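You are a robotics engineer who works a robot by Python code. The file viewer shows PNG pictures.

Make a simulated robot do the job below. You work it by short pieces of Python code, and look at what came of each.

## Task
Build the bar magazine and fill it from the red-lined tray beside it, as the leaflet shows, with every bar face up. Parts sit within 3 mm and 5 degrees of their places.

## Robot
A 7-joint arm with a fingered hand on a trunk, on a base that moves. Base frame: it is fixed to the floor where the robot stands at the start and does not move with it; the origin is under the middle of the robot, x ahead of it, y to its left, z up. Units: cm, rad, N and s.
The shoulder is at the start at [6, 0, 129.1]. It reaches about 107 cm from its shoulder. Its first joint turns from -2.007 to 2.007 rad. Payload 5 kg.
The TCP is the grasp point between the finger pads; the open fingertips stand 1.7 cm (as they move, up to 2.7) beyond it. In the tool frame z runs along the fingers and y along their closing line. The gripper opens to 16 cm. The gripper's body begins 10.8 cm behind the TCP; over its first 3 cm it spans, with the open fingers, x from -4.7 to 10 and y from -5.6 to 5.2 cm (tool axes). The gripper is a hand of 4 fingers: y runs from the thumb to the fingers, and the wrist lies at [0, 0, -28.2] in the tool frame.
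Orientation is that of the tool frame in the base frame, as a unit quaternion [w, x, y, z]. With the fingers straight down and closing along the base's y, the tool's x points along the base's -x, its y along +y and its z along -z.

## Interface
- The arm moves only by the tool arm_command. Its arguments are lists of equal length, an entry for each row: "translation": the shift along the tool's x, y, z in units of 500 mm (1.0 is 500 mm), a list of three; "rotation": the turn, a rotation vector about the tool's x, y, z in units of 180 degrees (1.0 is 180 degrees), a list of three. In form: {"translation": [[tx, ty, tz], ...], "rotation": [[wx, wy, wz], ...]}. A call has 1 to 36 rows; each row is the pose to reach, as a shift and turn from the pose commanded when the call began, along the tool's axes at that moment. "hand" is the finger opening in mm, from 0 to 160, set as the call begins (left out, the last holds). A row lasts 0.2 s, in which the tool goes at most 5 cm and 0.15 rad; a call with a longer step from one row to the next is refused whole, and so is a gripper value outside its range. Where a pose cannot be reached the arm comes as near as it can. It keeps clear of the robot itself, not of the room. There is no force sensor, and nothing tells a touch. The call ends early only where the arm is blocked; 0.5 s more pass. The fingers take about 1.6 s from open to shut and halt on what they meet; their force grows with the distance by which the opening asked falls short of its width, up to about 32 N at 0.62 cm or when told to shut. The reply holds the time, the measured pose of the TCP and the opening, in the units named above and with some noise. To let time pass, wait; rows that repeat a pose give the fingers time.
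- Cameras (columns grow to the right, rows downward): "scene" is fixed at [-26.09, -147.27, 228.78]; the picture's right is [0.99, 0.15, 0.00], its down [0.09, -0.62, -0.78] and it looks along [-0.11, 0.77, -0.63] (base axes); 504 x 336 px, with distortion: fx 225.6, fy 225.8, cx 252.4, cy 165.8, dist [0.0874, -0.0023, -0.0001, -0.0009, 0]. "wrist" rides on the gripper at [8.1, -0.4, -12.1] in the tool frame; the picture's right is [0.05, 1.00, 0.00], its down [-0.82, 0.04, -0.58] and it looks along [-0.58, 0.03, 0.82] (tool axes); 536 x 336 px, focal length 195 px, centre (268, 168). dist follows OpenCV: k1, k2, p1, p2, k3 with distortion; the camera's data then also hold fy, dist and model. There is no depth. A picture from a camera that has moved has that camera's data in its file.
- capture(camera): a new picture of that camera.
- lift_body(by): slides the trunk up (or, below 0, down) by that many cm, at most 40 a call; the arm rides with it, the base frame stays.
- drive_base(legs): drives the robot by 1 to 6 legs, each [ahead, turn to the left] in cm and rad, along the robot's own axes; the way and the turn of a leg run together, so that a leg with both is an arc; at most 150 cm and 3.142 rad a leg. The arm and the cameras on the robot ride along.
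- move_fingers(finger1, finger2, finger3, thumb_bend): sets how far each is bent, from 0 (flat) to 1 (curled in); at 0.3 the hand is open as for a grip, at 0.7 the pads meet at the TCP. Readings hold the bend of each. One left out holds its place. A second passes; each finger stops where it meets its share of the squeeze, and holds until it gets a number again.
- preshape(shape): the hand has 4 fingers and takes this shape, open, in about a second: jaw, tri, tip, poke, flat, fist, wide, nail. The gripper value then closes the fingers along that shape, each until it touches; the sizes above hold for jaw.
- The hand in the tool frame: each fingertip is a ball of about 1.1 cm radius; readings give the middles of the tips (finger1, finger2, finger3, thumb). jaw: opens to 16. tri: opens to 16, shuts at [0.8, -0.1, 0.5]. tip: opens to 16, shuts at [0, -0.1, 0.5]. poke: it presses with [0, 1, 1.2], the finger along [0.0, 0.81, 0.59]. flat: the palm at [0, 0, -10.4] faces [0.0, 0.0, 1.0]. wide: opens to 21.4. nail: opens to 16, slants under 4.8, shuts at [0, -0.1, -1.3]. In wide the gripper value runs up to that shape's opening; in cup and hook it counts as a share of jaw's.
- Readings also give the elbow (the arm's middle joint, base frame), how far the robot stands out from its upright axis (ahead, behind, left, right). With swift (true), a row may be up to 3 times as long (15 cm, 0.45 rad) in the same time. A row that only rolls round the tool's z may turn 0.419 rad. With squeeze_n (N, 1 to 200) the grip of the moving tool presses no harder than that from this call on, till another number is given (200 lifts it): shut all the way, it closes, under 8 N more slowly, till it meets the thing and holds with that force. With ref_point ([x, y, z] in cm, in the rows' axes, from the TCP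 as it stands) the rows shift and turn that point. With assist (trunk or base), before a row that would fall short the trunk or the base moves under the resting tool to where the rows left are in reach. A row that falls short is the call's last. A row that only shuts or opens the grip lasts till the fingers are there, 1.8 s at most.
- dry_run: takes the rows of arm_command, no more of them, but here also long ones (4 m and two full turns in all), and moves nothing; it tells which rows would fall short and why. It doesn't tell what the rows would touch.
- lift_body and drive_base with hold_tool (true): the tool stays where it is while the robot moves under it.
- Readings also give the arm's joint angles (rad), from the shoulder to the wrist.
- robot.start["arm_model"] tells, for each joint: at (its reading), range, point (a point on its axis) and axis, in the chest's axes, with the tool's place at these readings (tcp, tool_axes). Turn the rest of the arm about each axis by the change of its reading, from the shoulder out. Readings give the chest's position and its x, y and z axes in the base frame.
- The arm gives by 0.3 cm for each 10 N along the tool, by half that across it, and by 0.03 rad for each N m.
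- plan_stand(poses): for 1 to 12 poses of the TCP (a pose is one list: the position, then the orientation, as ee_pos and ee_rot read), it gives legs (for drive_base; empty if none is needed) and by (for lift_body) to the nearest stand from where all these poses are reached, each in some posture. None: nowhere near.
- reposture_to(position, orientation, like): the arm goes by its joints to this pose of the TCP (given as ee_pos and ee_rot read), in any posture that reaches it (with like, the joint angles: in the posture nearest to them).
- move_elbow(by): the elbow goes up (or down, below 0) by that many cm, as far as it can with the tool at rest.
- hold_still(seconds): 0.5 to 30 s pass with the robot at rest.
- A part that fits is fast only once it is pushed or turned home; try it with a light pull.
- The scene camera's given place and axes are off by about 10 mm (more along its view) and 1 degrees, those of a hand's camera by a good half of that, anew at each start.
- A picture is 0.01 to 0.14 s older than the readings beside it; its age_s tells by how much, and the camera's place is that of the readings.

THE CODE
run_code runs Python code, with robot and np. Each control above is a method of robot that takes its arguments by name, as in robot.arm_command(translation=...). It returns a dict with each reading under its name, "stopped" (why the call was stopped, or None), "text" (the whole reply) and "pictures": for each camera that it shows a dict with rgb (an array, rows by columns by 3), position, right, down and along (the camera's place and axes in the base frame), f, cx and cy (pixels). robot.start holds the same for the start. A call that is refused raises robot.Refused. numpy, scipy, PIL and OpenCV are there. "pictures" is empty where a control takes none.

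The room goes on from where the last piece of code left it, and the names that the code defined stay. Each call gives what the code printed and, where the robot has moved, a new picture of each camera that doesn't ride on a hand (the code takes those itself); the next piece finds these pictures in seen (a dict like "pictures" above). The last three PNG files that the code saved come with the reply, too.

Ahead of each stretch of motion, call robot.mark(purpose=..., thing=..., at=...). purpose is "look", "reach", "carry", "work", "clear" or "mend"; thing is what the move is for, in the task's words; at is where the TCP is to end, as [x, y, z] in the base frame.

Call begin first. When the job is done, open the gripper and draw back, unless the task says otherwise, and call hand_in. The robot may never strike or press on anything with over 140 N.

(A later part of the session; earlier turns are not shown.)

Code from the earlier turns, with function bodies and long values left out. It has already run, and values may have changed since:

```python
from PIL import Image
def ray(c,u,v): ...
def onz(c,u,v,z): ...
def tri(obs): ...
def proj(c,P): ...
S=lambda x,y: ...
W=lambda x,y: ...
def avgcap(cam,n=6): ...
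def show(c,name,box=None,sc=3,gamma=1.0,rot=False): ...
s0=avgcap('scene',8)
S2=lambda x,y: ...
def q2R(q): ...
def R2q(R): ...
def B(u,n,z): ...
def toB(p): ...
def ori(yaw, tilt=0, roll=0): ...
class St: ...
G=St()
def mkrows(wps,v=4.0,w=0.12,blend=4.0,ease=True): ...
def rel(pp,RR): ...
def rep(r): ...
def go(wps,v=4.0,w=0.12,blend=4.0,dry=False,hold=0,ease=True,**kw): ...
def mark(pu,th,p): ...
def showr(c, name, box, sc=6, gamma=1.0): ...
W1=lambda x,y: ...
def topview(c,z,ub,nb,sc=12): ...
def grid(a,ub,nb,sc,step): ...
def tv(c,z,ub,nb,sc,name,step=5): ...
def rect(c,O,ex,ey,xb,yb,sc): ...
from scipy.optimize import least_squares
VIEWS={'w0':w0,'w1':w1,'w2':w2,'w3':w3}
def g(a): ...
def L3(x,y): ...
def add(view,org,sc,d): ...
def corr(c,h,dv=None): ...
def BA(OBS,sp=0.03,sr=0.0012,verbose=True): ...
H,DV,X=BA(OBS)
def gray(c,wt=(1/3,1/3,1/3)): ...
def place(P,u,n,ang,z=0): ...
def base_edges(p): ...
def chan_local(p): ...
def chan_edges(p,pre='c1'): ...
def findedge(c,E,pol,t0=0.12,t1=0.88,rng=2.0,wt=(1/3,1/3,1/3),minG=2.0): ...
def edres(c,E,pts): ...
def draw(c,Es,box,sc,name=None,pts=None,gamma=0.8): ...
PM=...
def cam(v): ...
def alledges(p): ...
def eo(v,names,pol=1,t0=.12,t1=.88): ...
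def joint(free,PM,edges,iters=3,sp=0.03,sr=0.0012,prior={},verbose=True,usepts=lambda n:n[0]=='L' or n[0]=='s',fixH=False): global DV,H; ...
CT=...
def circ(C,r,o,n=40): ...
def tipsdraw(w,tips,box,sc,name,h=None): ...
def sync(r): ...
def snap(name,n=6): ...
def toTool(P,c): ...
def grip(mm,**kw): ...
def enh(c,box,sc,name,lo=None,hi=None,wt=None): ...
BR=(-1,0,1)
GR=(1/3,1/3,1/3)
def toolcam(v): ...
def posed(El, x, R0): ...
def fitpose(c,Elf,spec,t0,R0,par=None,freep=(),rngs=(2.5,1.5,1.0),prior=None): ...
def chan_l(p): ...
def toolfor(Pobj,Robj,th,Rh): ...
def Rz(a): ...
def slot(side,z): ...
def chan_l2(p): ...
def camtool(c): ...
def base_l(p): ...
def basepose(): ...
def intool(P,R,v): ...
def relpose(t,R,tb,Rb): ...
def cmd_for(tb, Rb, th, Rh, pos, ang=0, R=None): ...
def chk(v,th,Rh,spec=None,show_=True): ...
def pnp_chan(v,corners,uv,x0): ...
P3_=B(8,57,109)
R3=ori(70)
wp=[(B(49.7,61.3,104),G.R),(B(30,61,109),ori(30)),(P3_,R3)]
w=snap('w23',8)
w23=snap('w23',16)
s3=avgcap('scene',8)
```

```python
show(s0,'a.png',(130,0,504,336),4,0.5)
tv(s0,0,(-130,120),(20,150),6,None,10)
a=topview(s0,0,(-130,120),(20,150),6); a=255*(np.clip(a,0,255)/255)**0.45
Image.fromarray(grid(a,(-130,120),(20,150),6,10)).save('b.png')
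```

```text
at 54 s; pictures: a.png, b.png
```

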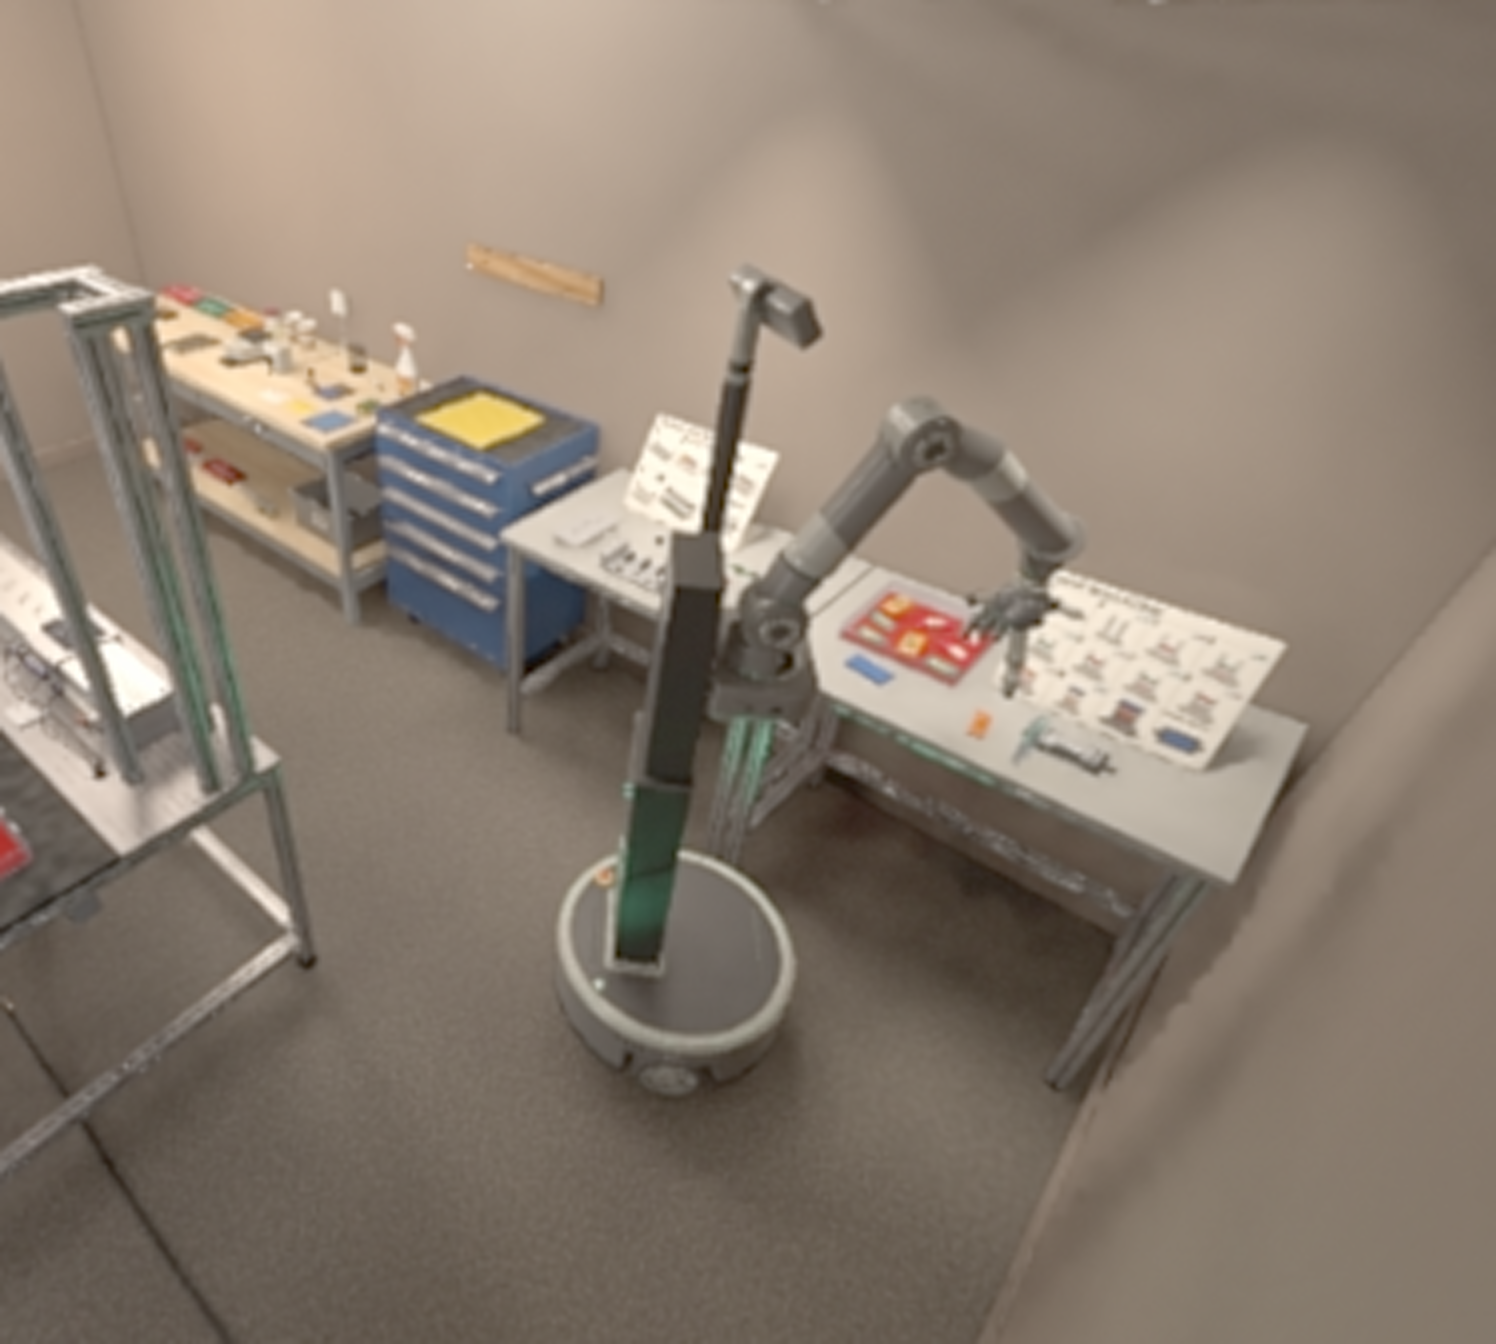

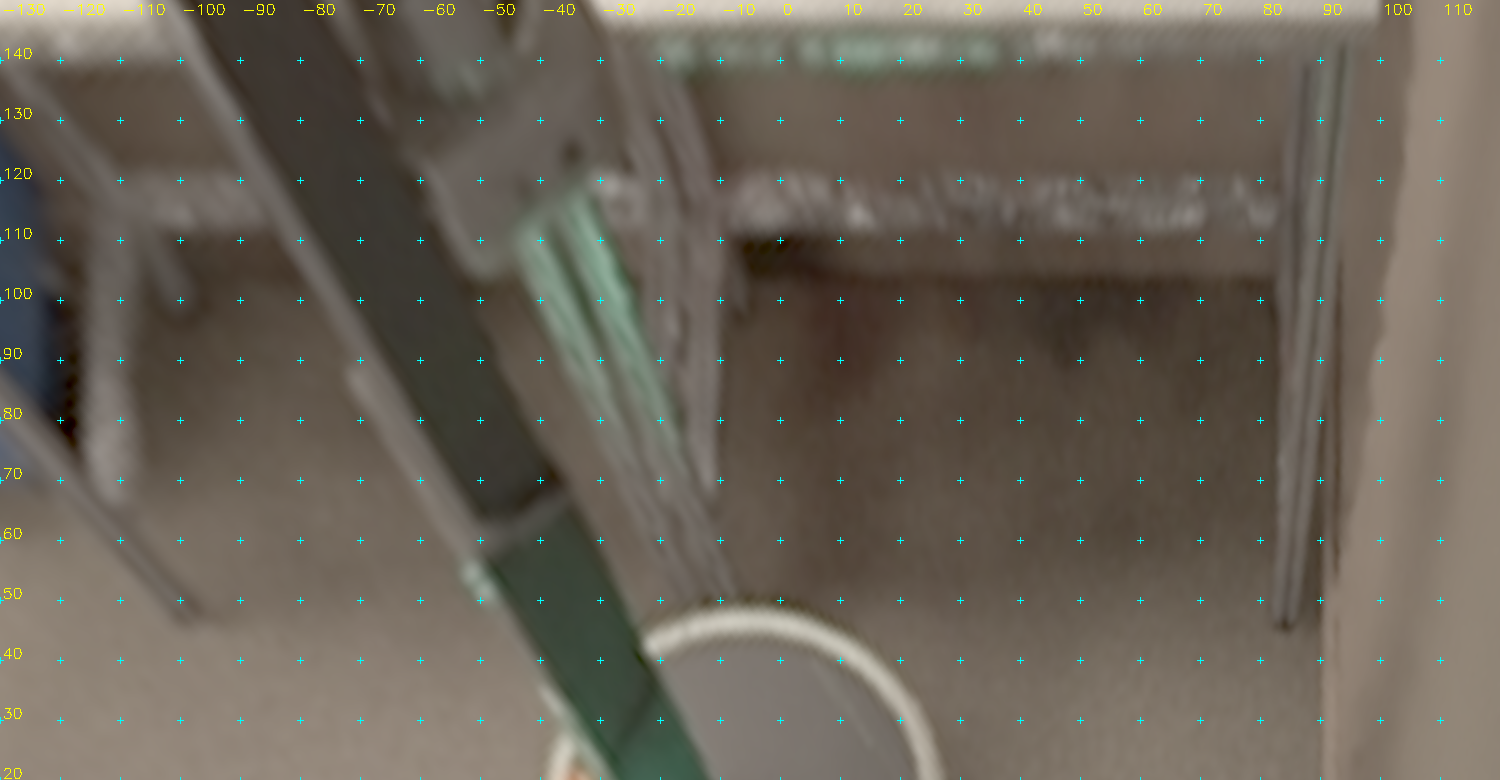

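```python
mark('reach','second channel',B(50,93,122))
r=robot.drive_base(legs=[[8.5,-0.12]]); print(r['text']); sync(r)
print(toB(G.p), np.degrees((ori(0).inv()*G.R).as_rotvec()), toB(r['chest position']))
w=snap('w24',8); show(w,'a.png',None,3,1.0,True)
P4=B(48,93,121); R4=ori(88,3)
wp=[(B(26,80,119),ori(80)),(P4,R4)]
go(wp,dry=True,blend=8)
```

```text
t: 55.3
ee_pos: [49.88, 46.77, 108.83]
ee_rot: [-0.001, -0.241, 0.971, 0.0]
opening: 9.74
shape: tip
bend: [0.01, 0.45, 0.01, 0.46]
fingertips: [[3.03, 12.53, -1.5], [0.04, 5.95, 0.53], [-3.04, 12.54, -1.5], [0.06, -6.19, 0.4]]
joint angles: [-0.684, 0.18, -0.089, 2.332, -0.159, 0.733, -0.92]
elbow: [43.6, 21.01, 166.18]
trunk travel left (down, up): [-89.9, 9.1]
robot x, y, heading: [37.78, 6.31, 0.754]
stands out: [44.3, 30.2, 35.6, 34.5]
chest position: [37.63, 6.41, 129.01]
chest axes: [[0.7282, 0.6853, -0.0002], [-0.6853, 0.7282, -0.0001], [0.0001, 0.0002, 1.0]]
[ 13.92  66.95 108.83] [  0.04   0.11 -62.98] [ 27.1   26.88 129.01]
13 rows: every row is in reach
fingertips at the last pose, as now bent (base frame): [[80.9, 53.6, 122.3], [88.0, 52.2, 120.4], [84.5, 58.4, 122.6], [97.7, 44.8, 120.5]]
at 55 s; pictures: scene, a.png
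```

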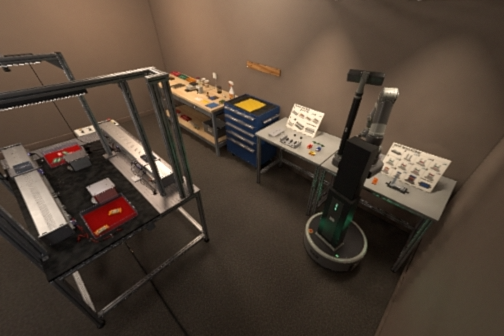

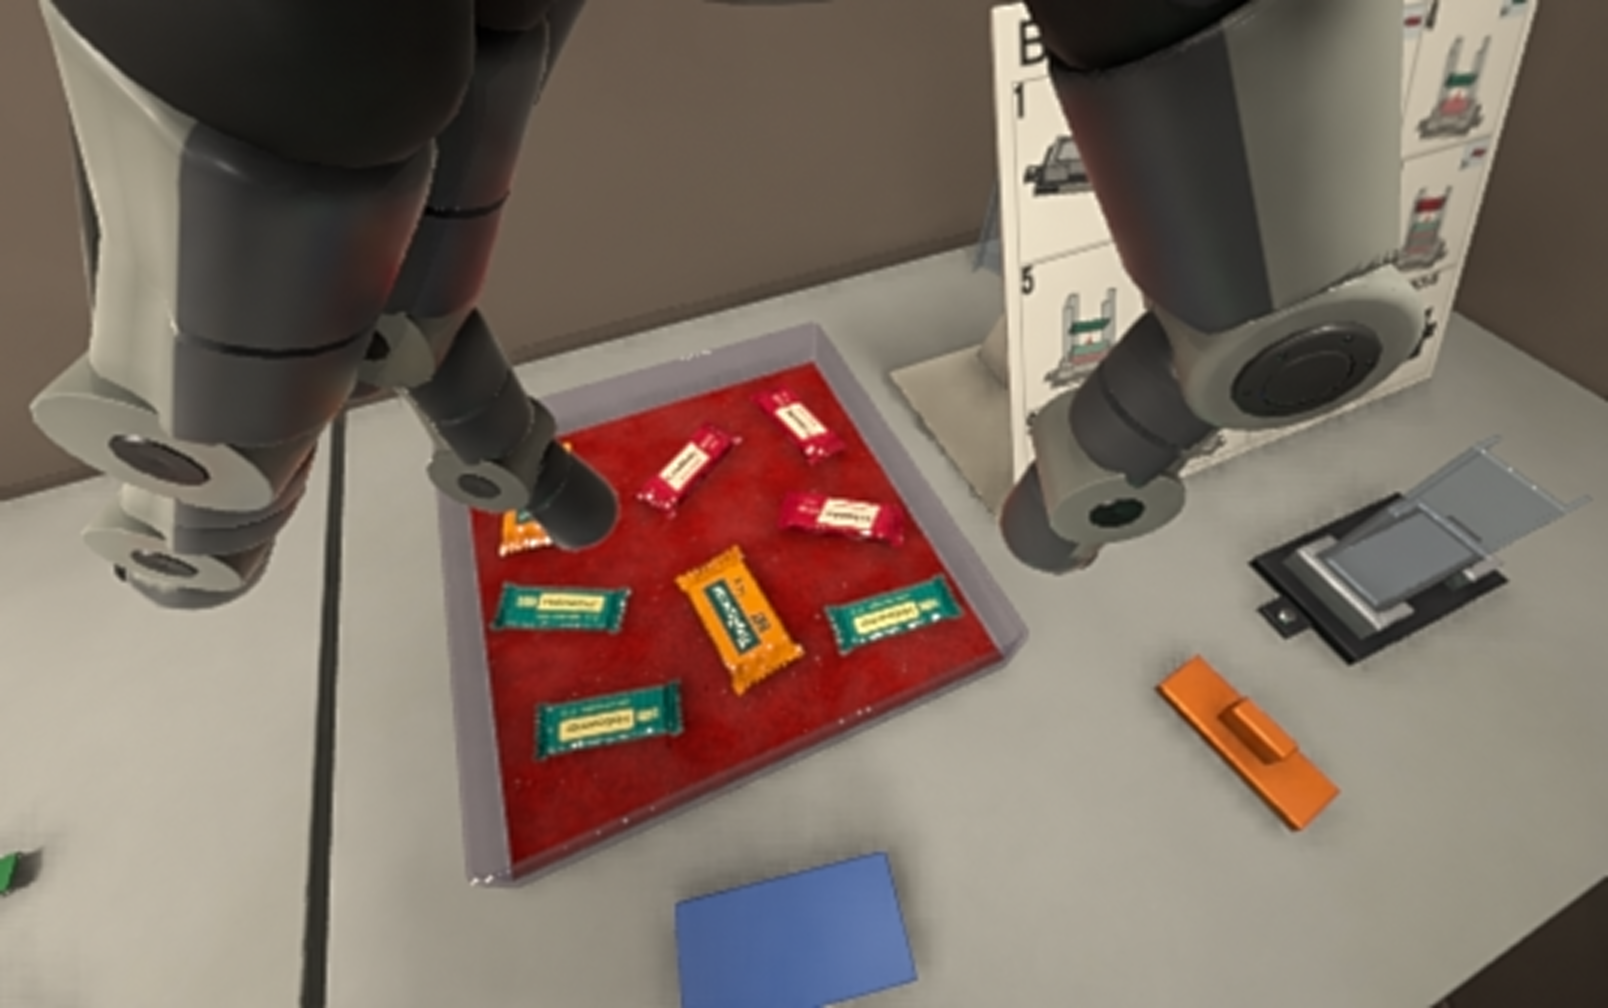

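```python
pTL,e=tri([(cam('w0'),1532/3,882/3),(cam('w24'),536-992/3,336-8/3)]); print('leaflet top-left',toB(pTL),e)
r=go(wp,blend=8)
w=snap('w25',12); show(w,'a.png',None,3,0.8,True)
tv(cam('w25'),85.75,(25,80),(80,125),24,'b.png');
```

```text
leaflet top-left [ 33.26  88.29 111.71] [0.11, 0.11]
t 58.4 stop None B [ 47.91  93.05 120.91] err(B) [-0.09  0.05 -0.09] rot err deg [-0.02  0.32 -0.17] open 9.74 q [-0.024, 0.571, -0.216, 1.379, -0.237, 1.37, -2.337] elb [ 33.6   56.56 159.44]
at 58 s; pictures: scene, a.png, b.png
```

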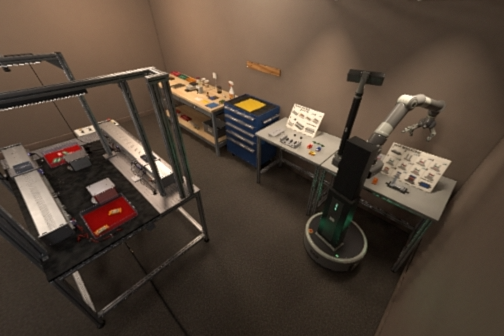

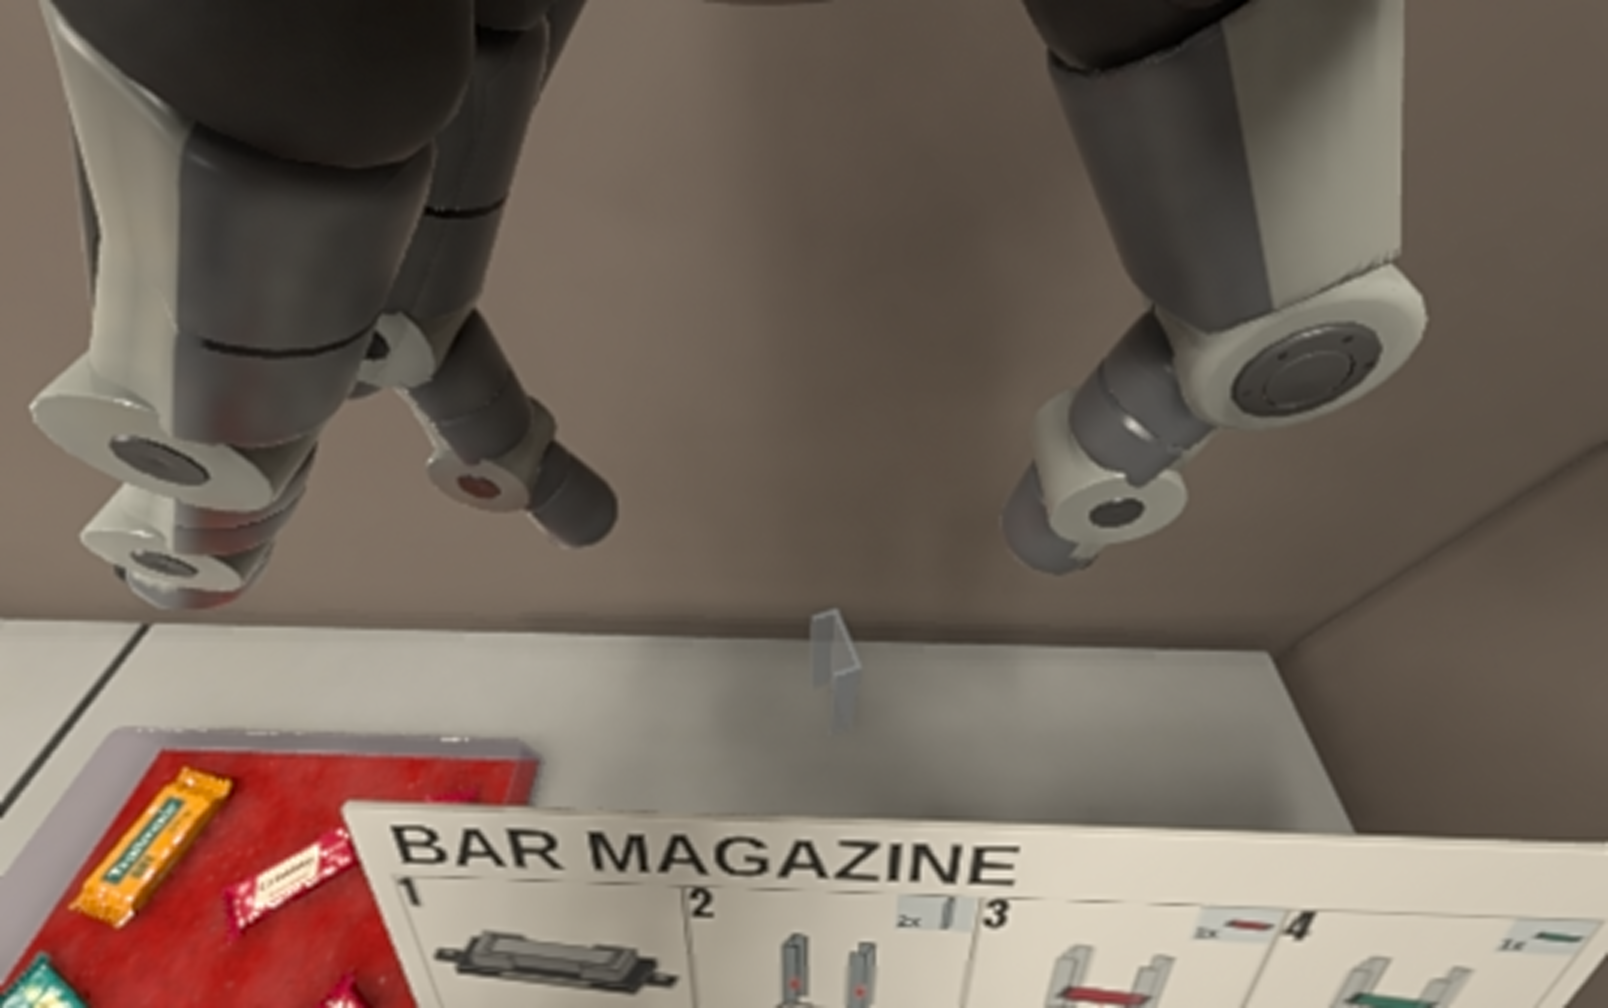

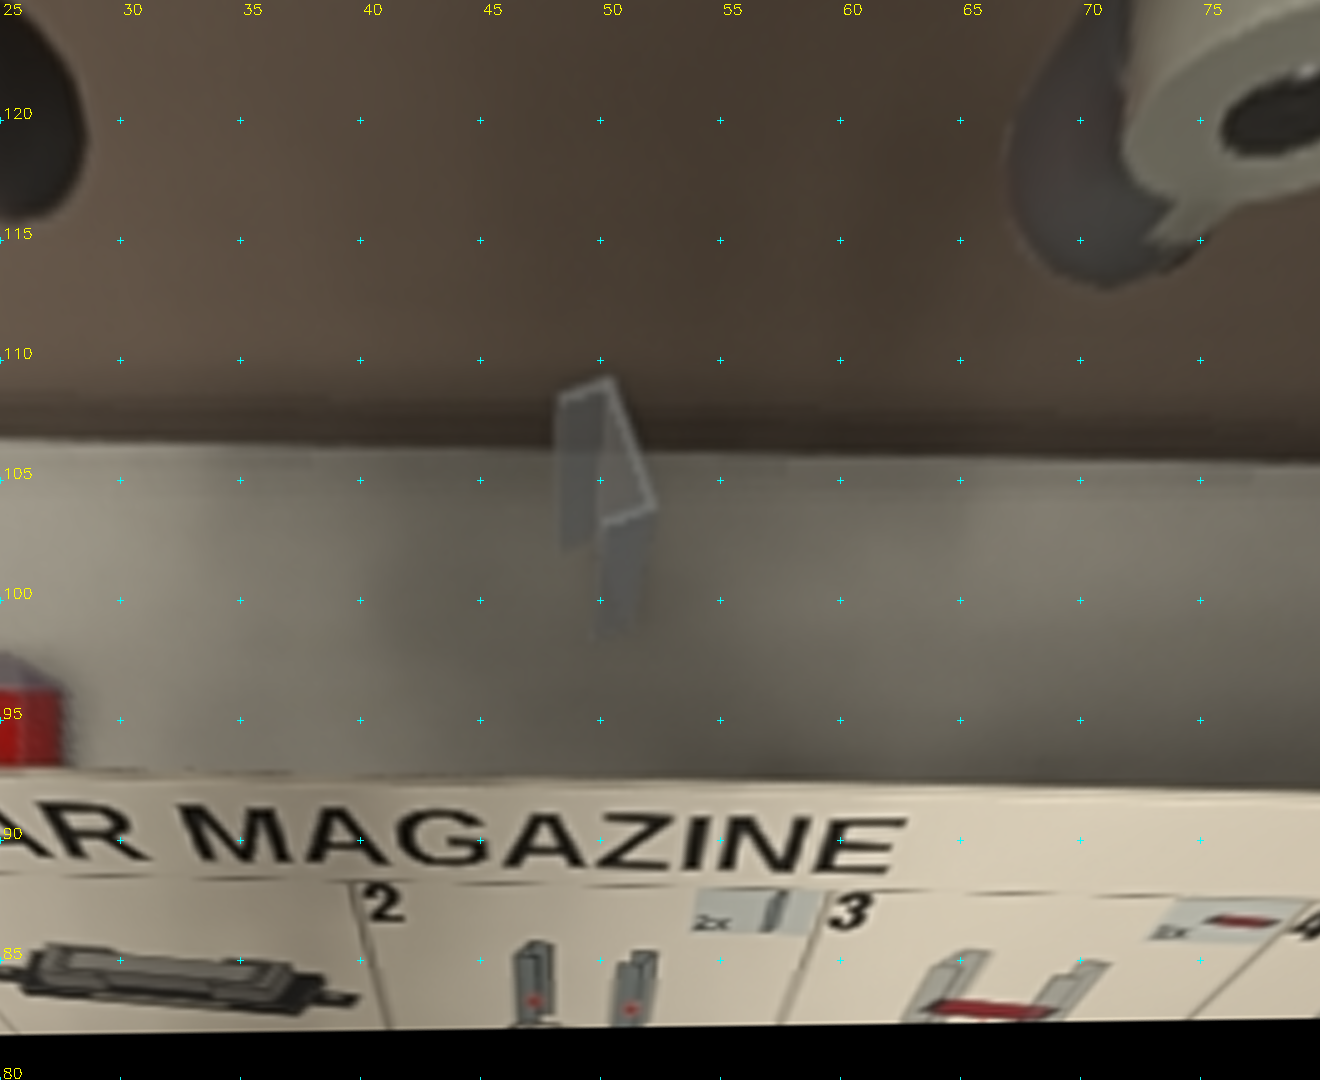

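```python
c=cam('w25'); print('cam',toB(c['position']))
for p in [(1290,647),(1450,540),(1590,449)]:
    o_,d=ray(c,536-p[0]/3,336-p[1]/3); o_=toB(o_); d=toB(d); print('corner bearing',[round(float(o_[1]+(u-o_[0])*d[1]/d[0]),1) for u in (89,90,91,92,93)])
c=cam('w13')
for p in [(30,400),(380,420)]: print('skirting foot?',toB(onz(c,p[0]/3,p[1]/3,0)))
for p in [(30,376),(380,392)]: print('skirting foot',toB(onz(c,p[0]/3,p[1]/3,0)))
c=cam('w25')
for p in [(1270,652),(150,624)]: print('table back',toB(onz(c,536-p[0]/3,336-p[1]/3,85.75)))
show(VIEWS['w13'],'b.png',(0,100,150,170),8,0.6)
enh(VIEWS['w25'],(240,82,280,142),20,'a.png')
show(VIEWS['w17'],'c.png',None,3,0.7)
```

```text
cam [ 48.09  84.23 132.79]
corner bearing [106.0, 106.6, 107.1, 107.6, 108.2]
corner bearing [106.1, 106.6, 107.2, 107.7, 108.3]
corner bearing [106.0, 106.6, 107.1, 107.6, 108.2]
skirting foot? [ 93.38 -83.9    0.  ]
skirting foot? [ 95.39 -19.22   0.  ]
skirting foot [ 88.42 -80.72   0.  ]
skirting foot [ 89.38 -17.17   0.  ]
table back [ 87.07 105.55  85.75]
table back [-10.35 107.22  85.75]
at 58 s; pictures: b.png, a.png, c.png
```

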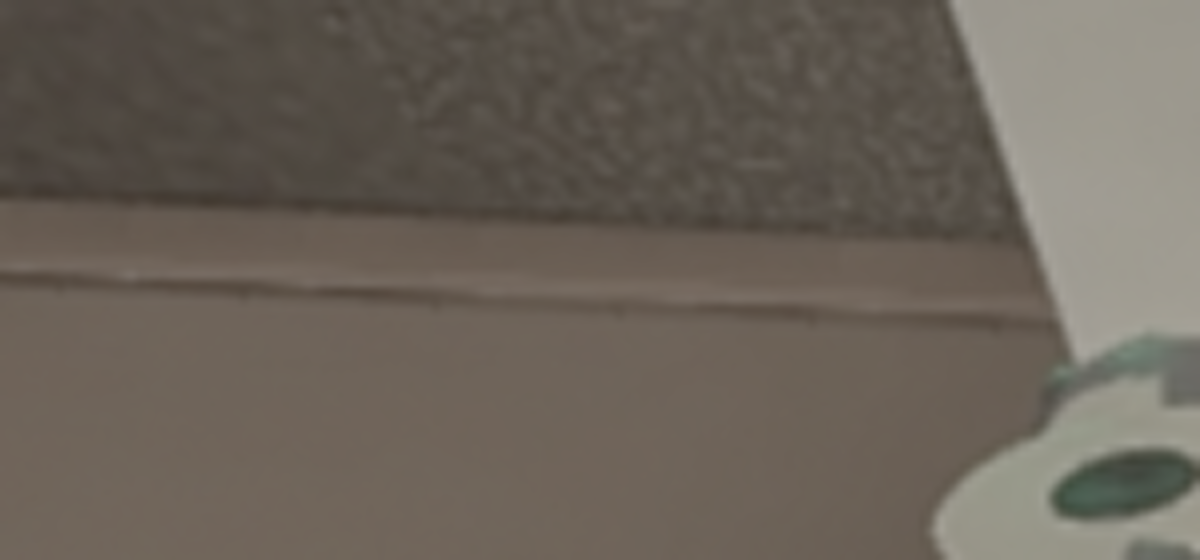

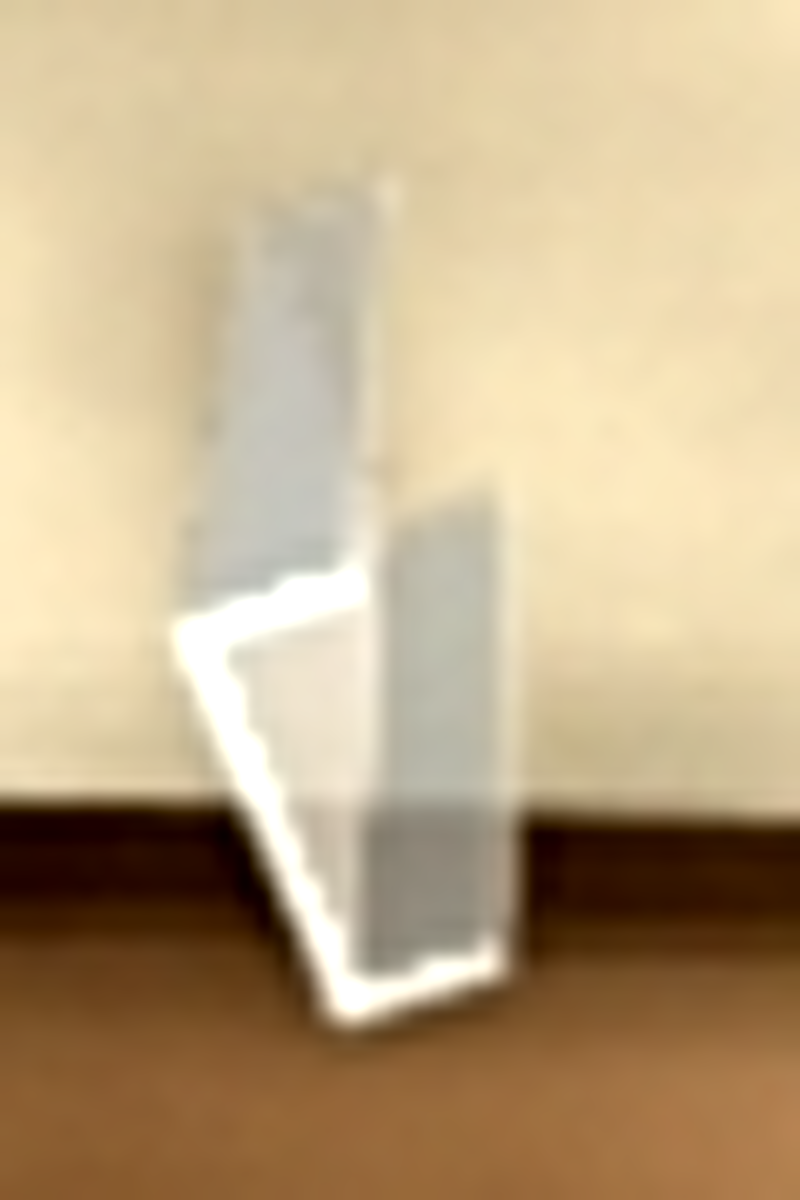

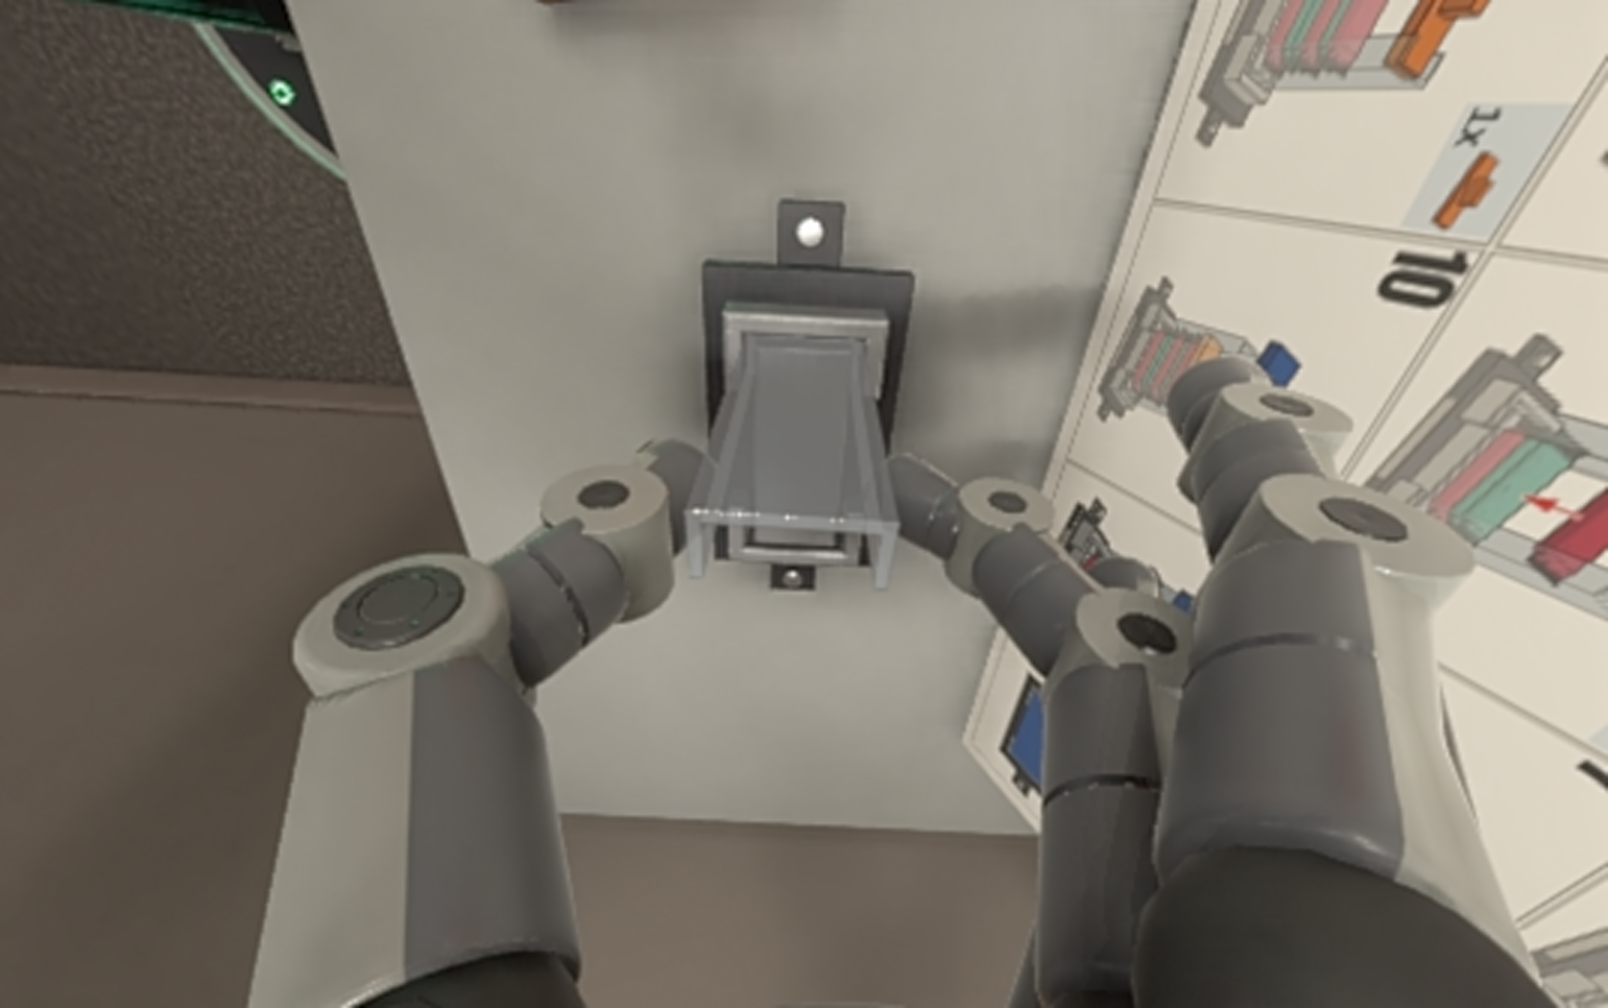

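```python
c=cam('w25')
uv=np.array([[170,618],[337,1030],[362,562],[512,975],[385,178],[505,470]])/20+[240,82]
loc=np.array([[0,1,1],[0,-1,1],[1,1,1],[1,-1,1],[1,1,0],[1,-1,0]])*[PM['cf'],PM['cw'],PM['ch']]
s=least_squares(lambda x:(proj(c,place(loc,x[0],x[1],x[2],85.75))-uv).ravel(),[50.7,100.7,198]); print(s.x,s.fun)
PM.update(c2u=s.x[0],c2n=s.x[1],c2a=s.x[2])
ct=corr(CT,H)
def onx(u,v,x):
    o_,d=ray(ct,u,v); return o_+d*(x-o_[0])/d[0]
# jaw at 9 cm (w3, rotated picture): distal hubs of fingers 1,2,3
U=lambda x,y:(536-x/3,336-y/3)
for h in (1.0,1.2,1.4):
    print(h,onx(*U(438,616),3+h),onx(*U(497,488),h),onx(*U(545,390),-3+h))
h=1.2
for nm,x,pts_ in [('f1 mid 16',4.3,[(1357,518)]),('f1 dist 16',4.2,[(1267,400)]),('th mid 16',1.5,[(360,617)]),('th dist 16',1.3,[(390,487)]),
   ('f2 mid 3.8',1.3,[(1146,632)]),('f2 dist 3.8',1.2,[(1007,502)]),('th mid 3.8',1.5,[(397,607)]),('th dist 3.8',1.3,[(603,494)]),('th mid edge',1.5,[(294,650),(510,615)]),('th dist edge',1.3,[(541,510),(668,500)]),('f2 dist edge',1.2,[(960,500),(1053,510)]),
   ('f1 mid .26',4.3,[(1362,518),(1475,560)]),('f1 dist .26',4.2,[(1287,404)])]:
    print(nm,[onx(p[0]/3,p[1]/3,x) for p in pts_])
for nm,x,pts_ in [('f1 mid flat',4.3,[(160,460),(33,405)]),('f1 dist flat',4.2,[(163,563)])]:
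    print(nm,[onx(*U(*p),x) for p in pts_])
```

```text
[ 50.6  100.72 199.53] [ 0.04  0.27  0.04 -0.42 -0.48  0.02 -0.15 -0.34  0.28 -1.04  0.44  1.66]
1.0 [ 4.    6.48 -2.38] [ 1.    6.51 -2.27] [-2.    6.4  -2.25]
1.2 [ 4.2   6.15 -2.86] [ 1.2   6.31 -2.55] [-1.8   6.27 -2.45]
1.4 [ 4.4   5.81 -3.34] [ 1.4   6.12 -2.84] [-1.6   6.13 -2.64]
f1 mid 16 [array([ 4.3 ,  6.41, -6.67])]
f1 dist 16 [array([ 4.2 ,  7.78, -3.01])]
th mid 16 [array([ 1.5 , -6.62, -6.23])]
th dist 16 [array([ 1.3 , -8.32, -2.6 ])]
f2 mid 3.8 [array([ 1.3 ,  5.44, -5.77])]
f2 dist 3.8 [array([ 1.2 ,  4.27, -2.05])]
th mid 3.8 [array([ 1.5 , -6.21, -6.01])]
th dist 3.8 [array([ 1.3 , -4.14, -2.53])]
th mid edge [array([ 1.5 , -7.12, -6.88]), array([ 1.5 , -4.51, -6.09])]
th dist edge [array([ 1.3 , -5.15, -3.15]), array([ 1.3 , -2.81, -2.64])]
f2 dist edge [array([ 1.2 ,  3.26, -2.05]), array([ 1.2 ,  5.19, -2.28])]
f1 mid .26 [array([ 4.3 ,  6.47, -6.66]), array([ 4.3 ,  7.17, -7.39])]
f1 dist .26 [array([ 4.2 ,  8.05, -3.14])]
f1 mid flat [array([ 4.3 ,  7.05, -7.19]), array([ 4.3 ,  7.6 , -8.04])]
f1 dist flat [array([ 4.2 ,  9.66, -4.41])]
at 58 s; pictures: none, as the robot has not moved
```

```python
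yaw2=PM['c2a']-90
Rg=ori(yaw2,3); Pg=place([0.15,-0.1,0],PM['c2u'],PM['c2n'],PM['c2a'],97.25); print(toB(Pg))
Ph=Pg+B(0,0.1,3.6)
wp=[(Pg+B(0,0.1,17),Rg),(Ph,Rg,3.0)]
go(wp+[(Pg,Rg)],dry=True,blend=4)
mark('reach','second channel',Pg)
r=go(wp,blend=4,hand=32); print(r['fingertips'],r['bend'])
w=snap('w26',10)
draw(cam('w26'),chan_edges(dict(PM,zt=85.75),'c2'),(180,60,380,230),7,'a.png');
```

```text
[ 50.42 100.76  97.25]
10 rows: every row is in reach
fingertips at the last pose, as now bent (base frame): [[86.4, 53.9, 98.5], [93.4, 55.2, 96.6], [87.9, 59.7, 98.9], [105.2, 51.9, 96.8]]
t 60.6 stop None B [ 50.16 100.87 100.68] err(B) [-0.27  0.02 -0.17] rot err deg [-0.05 -0.2  -0.28] open 3.13 q [0.072, 1.014, -0.087, 1.112, -0.188, 1.148, -2.608] elb [ 38.1   66.16 146.11]
[[3.02, 12.08, -1.09], [-0.08, 2.49, 0.59], [-3.03, 12.37, -1.38], [-0.08, -2.8, 0.42]] [0.04, 0.62, 0.01, 0.62]
at 61 s; pictures: scene, a.png
```

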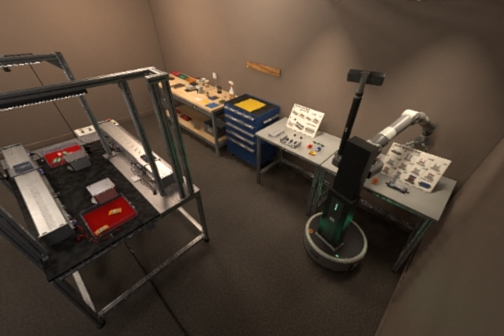

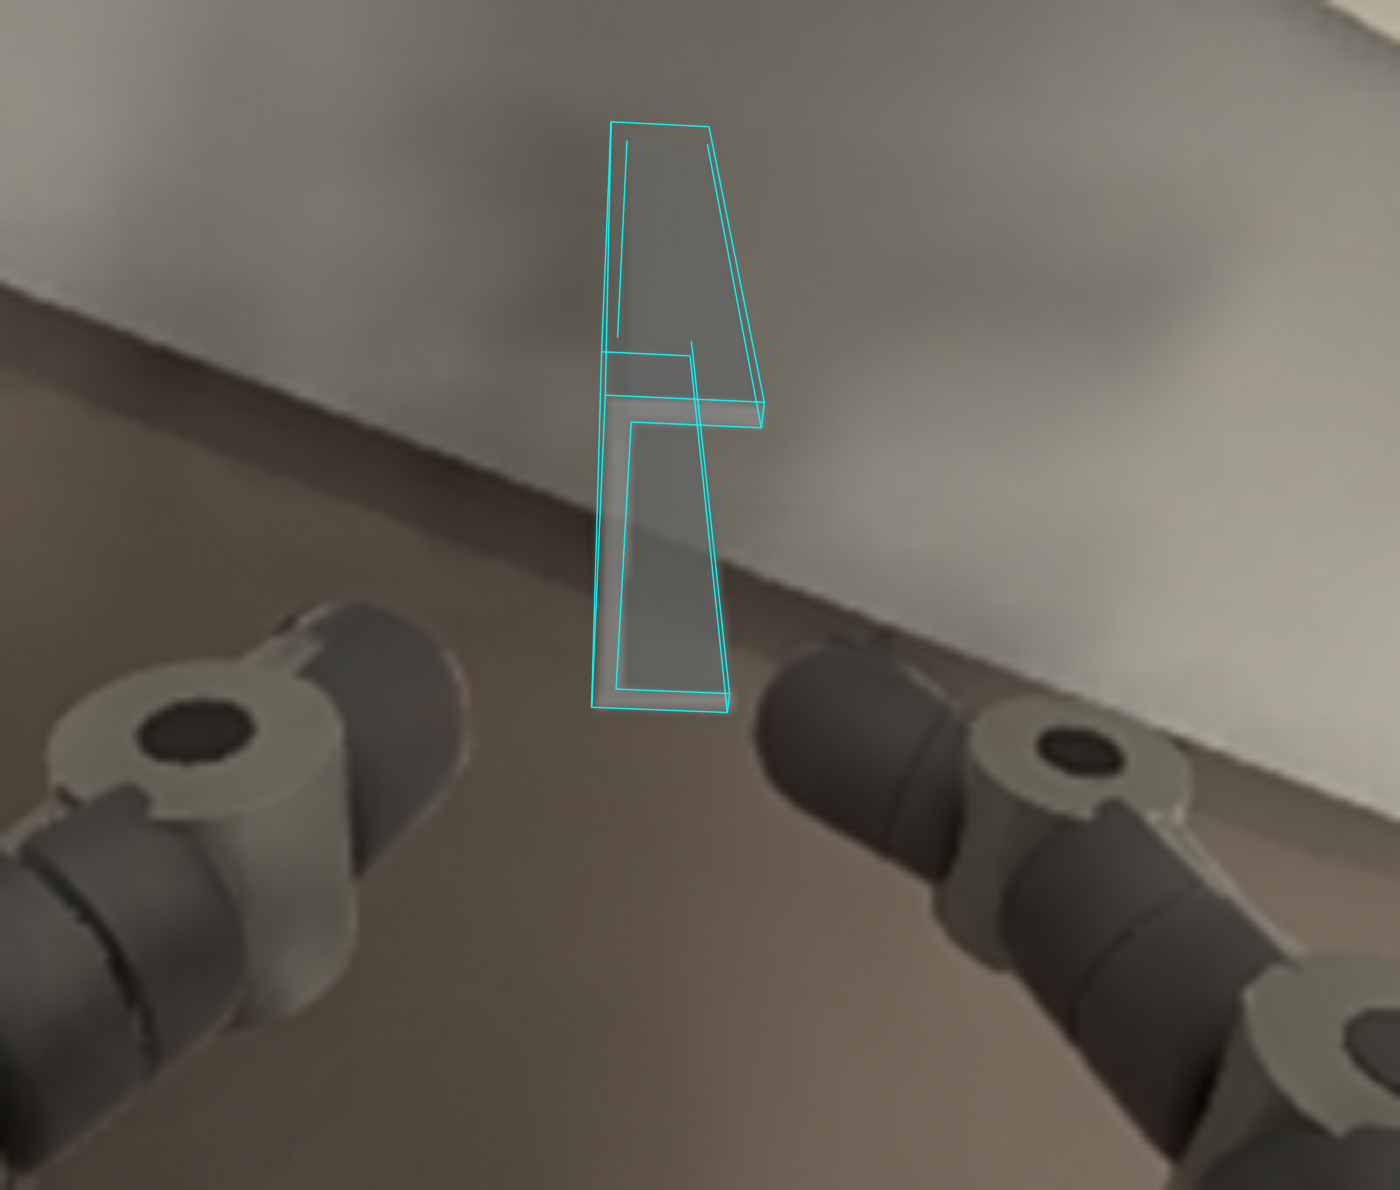

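```python
def chanpose(pre): return place([0,0,0],PM[pre+'u'],PM[pre+'n'],PM[pre+'a'],85.75),Rz(PM[pre+'a'])
def intool2(P,R,v):
    p,Rt_=camtool(VIEWS[v]); return Rt_.inv().apply(P-p),Rt_.inv()*R
t0,R0_=intool2(*chanpose('c2'),'w26'); print(t0)
specT=[('tWo',1,GR),('tWi',1,GR),('toF',1,GR),('tiF',1,GR),('toB',1,GR),('tiB',1,GR),('teF',1,GR),('teB',1,GR),('boB',1,BR),('vtB',1,BR)]
t,R,E,pp,_=fitpose(toolcam('w26'),chan_l2,specT,t0,R0_,PM,(),prior=np.array([.5,.5,.2,.004,.004,.004]))
gp=t+R.apply([0.15,0,11.0]); print('web grip point in tool',gp)
dp=gp-np.array([0,-0.15,0.5]); Pg=G.p+G.R.apply(dp); print(toB(Pg))
r=go([(Pg,G.R)],v=1.5)
w=snap('w27',8)
t0,R0_=intool2(*chanpose('c2'),'w27')
t,R,E,pp,_=fitpose(toolcam('w27'),chan_l2,specT,t0,R0_,PM,(),prior=np.array([.5,.5,.2,.004,.004,.004]))
print('web grip point in tool',t+R.apply([0.15,0,11.0]),r['fingertips'])
draw(toolcam('w27'),E,(180,60,380,230),6,'a.png',pp); show(w,'b.png',None,2,0.8)
```

```text
[ 1.06 -0.25 14.98]
t [ 0.98 -0.31 15.07] drot [ 0.49 -0.07 -0.64] sd [0.02 0.04 0.05] [0.17 0.1  0.28] {}
{'tWo': (13, 0.11), 'tWi': (11, 0.0), 'toF': (5, 0.13), 'tiF': (4, 0.24), 'toB': (6, -0.01), 'tiB': (5, 0.04), 'teF': (1, -0.14), 'teB': (1, 0.08), 'boB': (2, -0.03), 'vtB': (12, 0.16)}
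web grip point in tool [ 0.43 -0.06  4.08]
[ 50.42 100.6   97.25]
t 61.9 stop None B [ 50.22 100.79  97.22] err(B) [-0.21  0.19 -0.03] rot err deg [-0.05 -0.2  -0.28] open 3.13 q [0.079, 1.061, -0.075, 1.115, -0.173, 1.086, -2.588] elb [ 38.47  67.   144.57]
t [ 0.67 -0.36 11.55] drot [ 0.59 -0.12 -0.69] sd [0.02 0.03 0.03] [0.13 0.08 0.23] {}
{'tWo': (14, -0.03), 'tWi': (12, -0.08), 'toF': (6, -0.1), 'tiF': (5, -0.06), 'toB': (8, 0.08), 'tiB': (6, 0.13), 'teF': (1, 0.11), 'teB': (1, 0.02), 'boB': (4, -0.0), 'vtB': (16, 0.03)}
web grip point in tool [ 0.12 -0.09  0.57] [[2.99, 12.16, -1.27], [-0.08, 2.49, 0.59], [-3.03, 12.37, -1.38], [-0.08, -2.8, 0.42]]
at 62 s; pictures: scene, a.png, b.png
```

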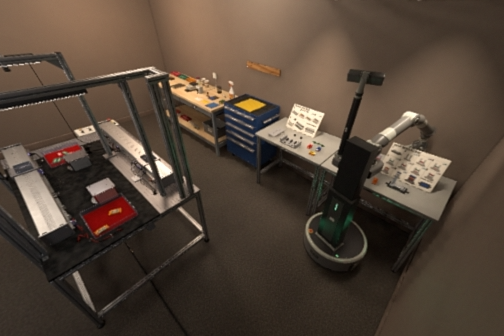

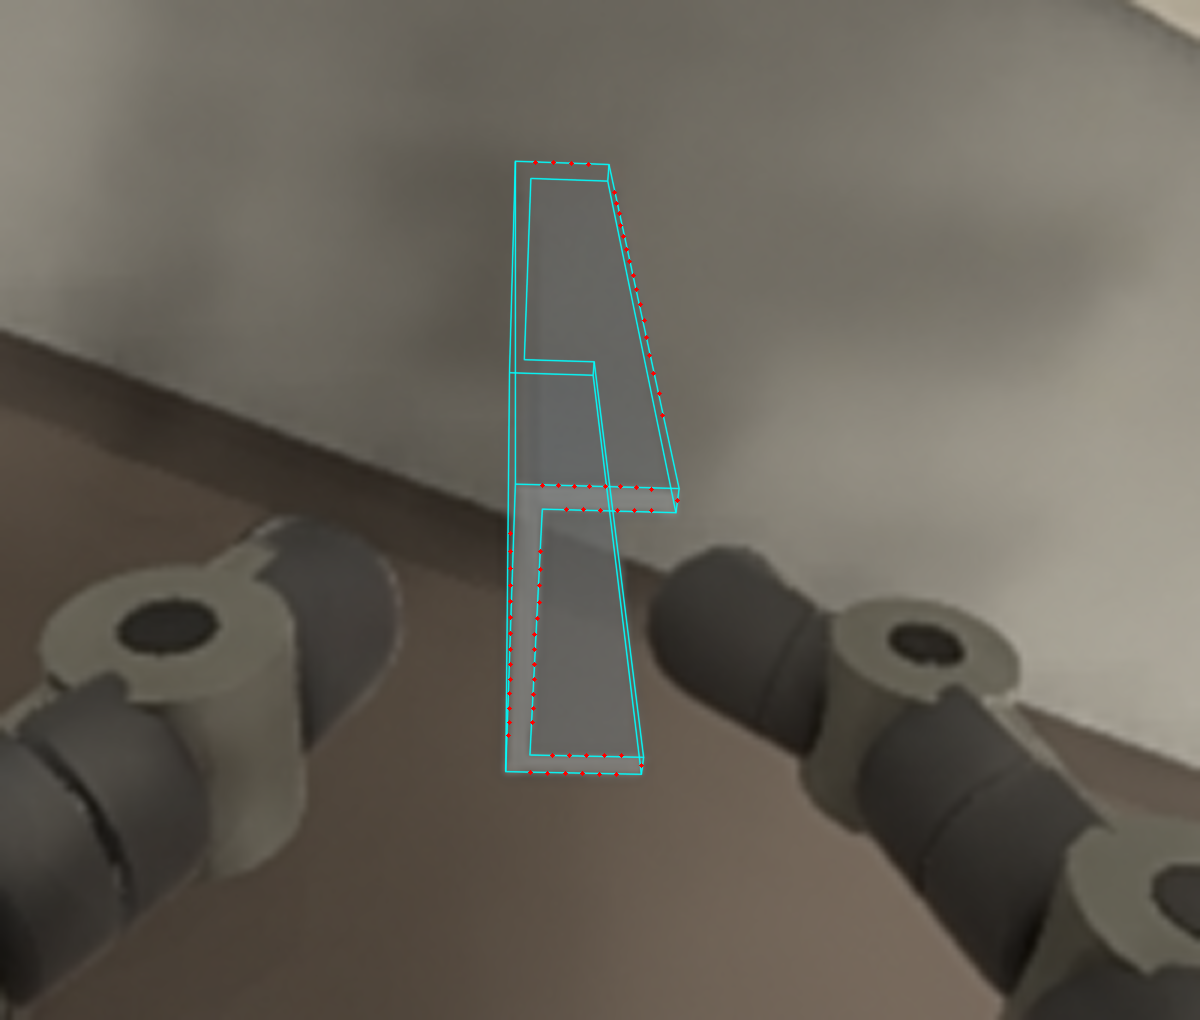

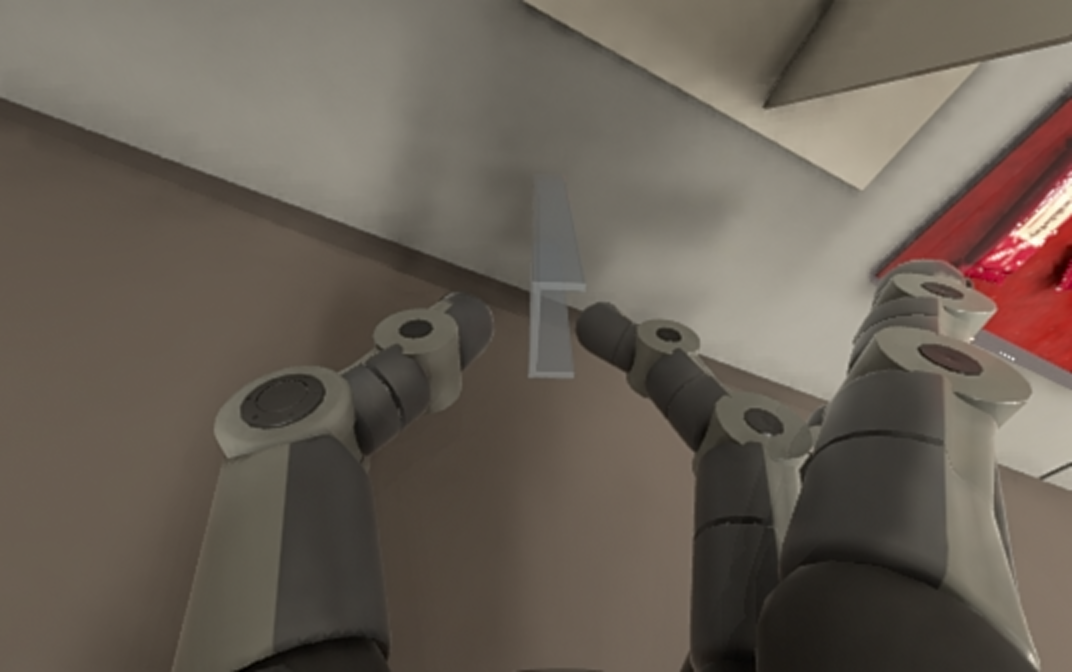

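```python
r=grip(0,squeeze_n=12)
w=snap('w28',4)
draw(toolcam('w28'),E,(180,60,380,230),6,'a.png');
```

```text
t 63.6 stop None B [ 50.24 100.8   97.22] err(B) [-0.19  0.19 -0.03] rot err deg [-0.05 -0.2  -0.28] open 0.08 q [0.079, 1.061, -0.075, 1.115, -0.175, 1.086, -2.588] elb [ 38.47  66.99 144.34]
[[2.95, 11.68, -0.87], [-0.02, 0.89, 0.61], [-2.97, 11.79, -0.94], [0.02, -1.2, 0.39]] [0.07, 0.71, 0.06, 0.7]
at 64 s; pictures: scene, a.png
```

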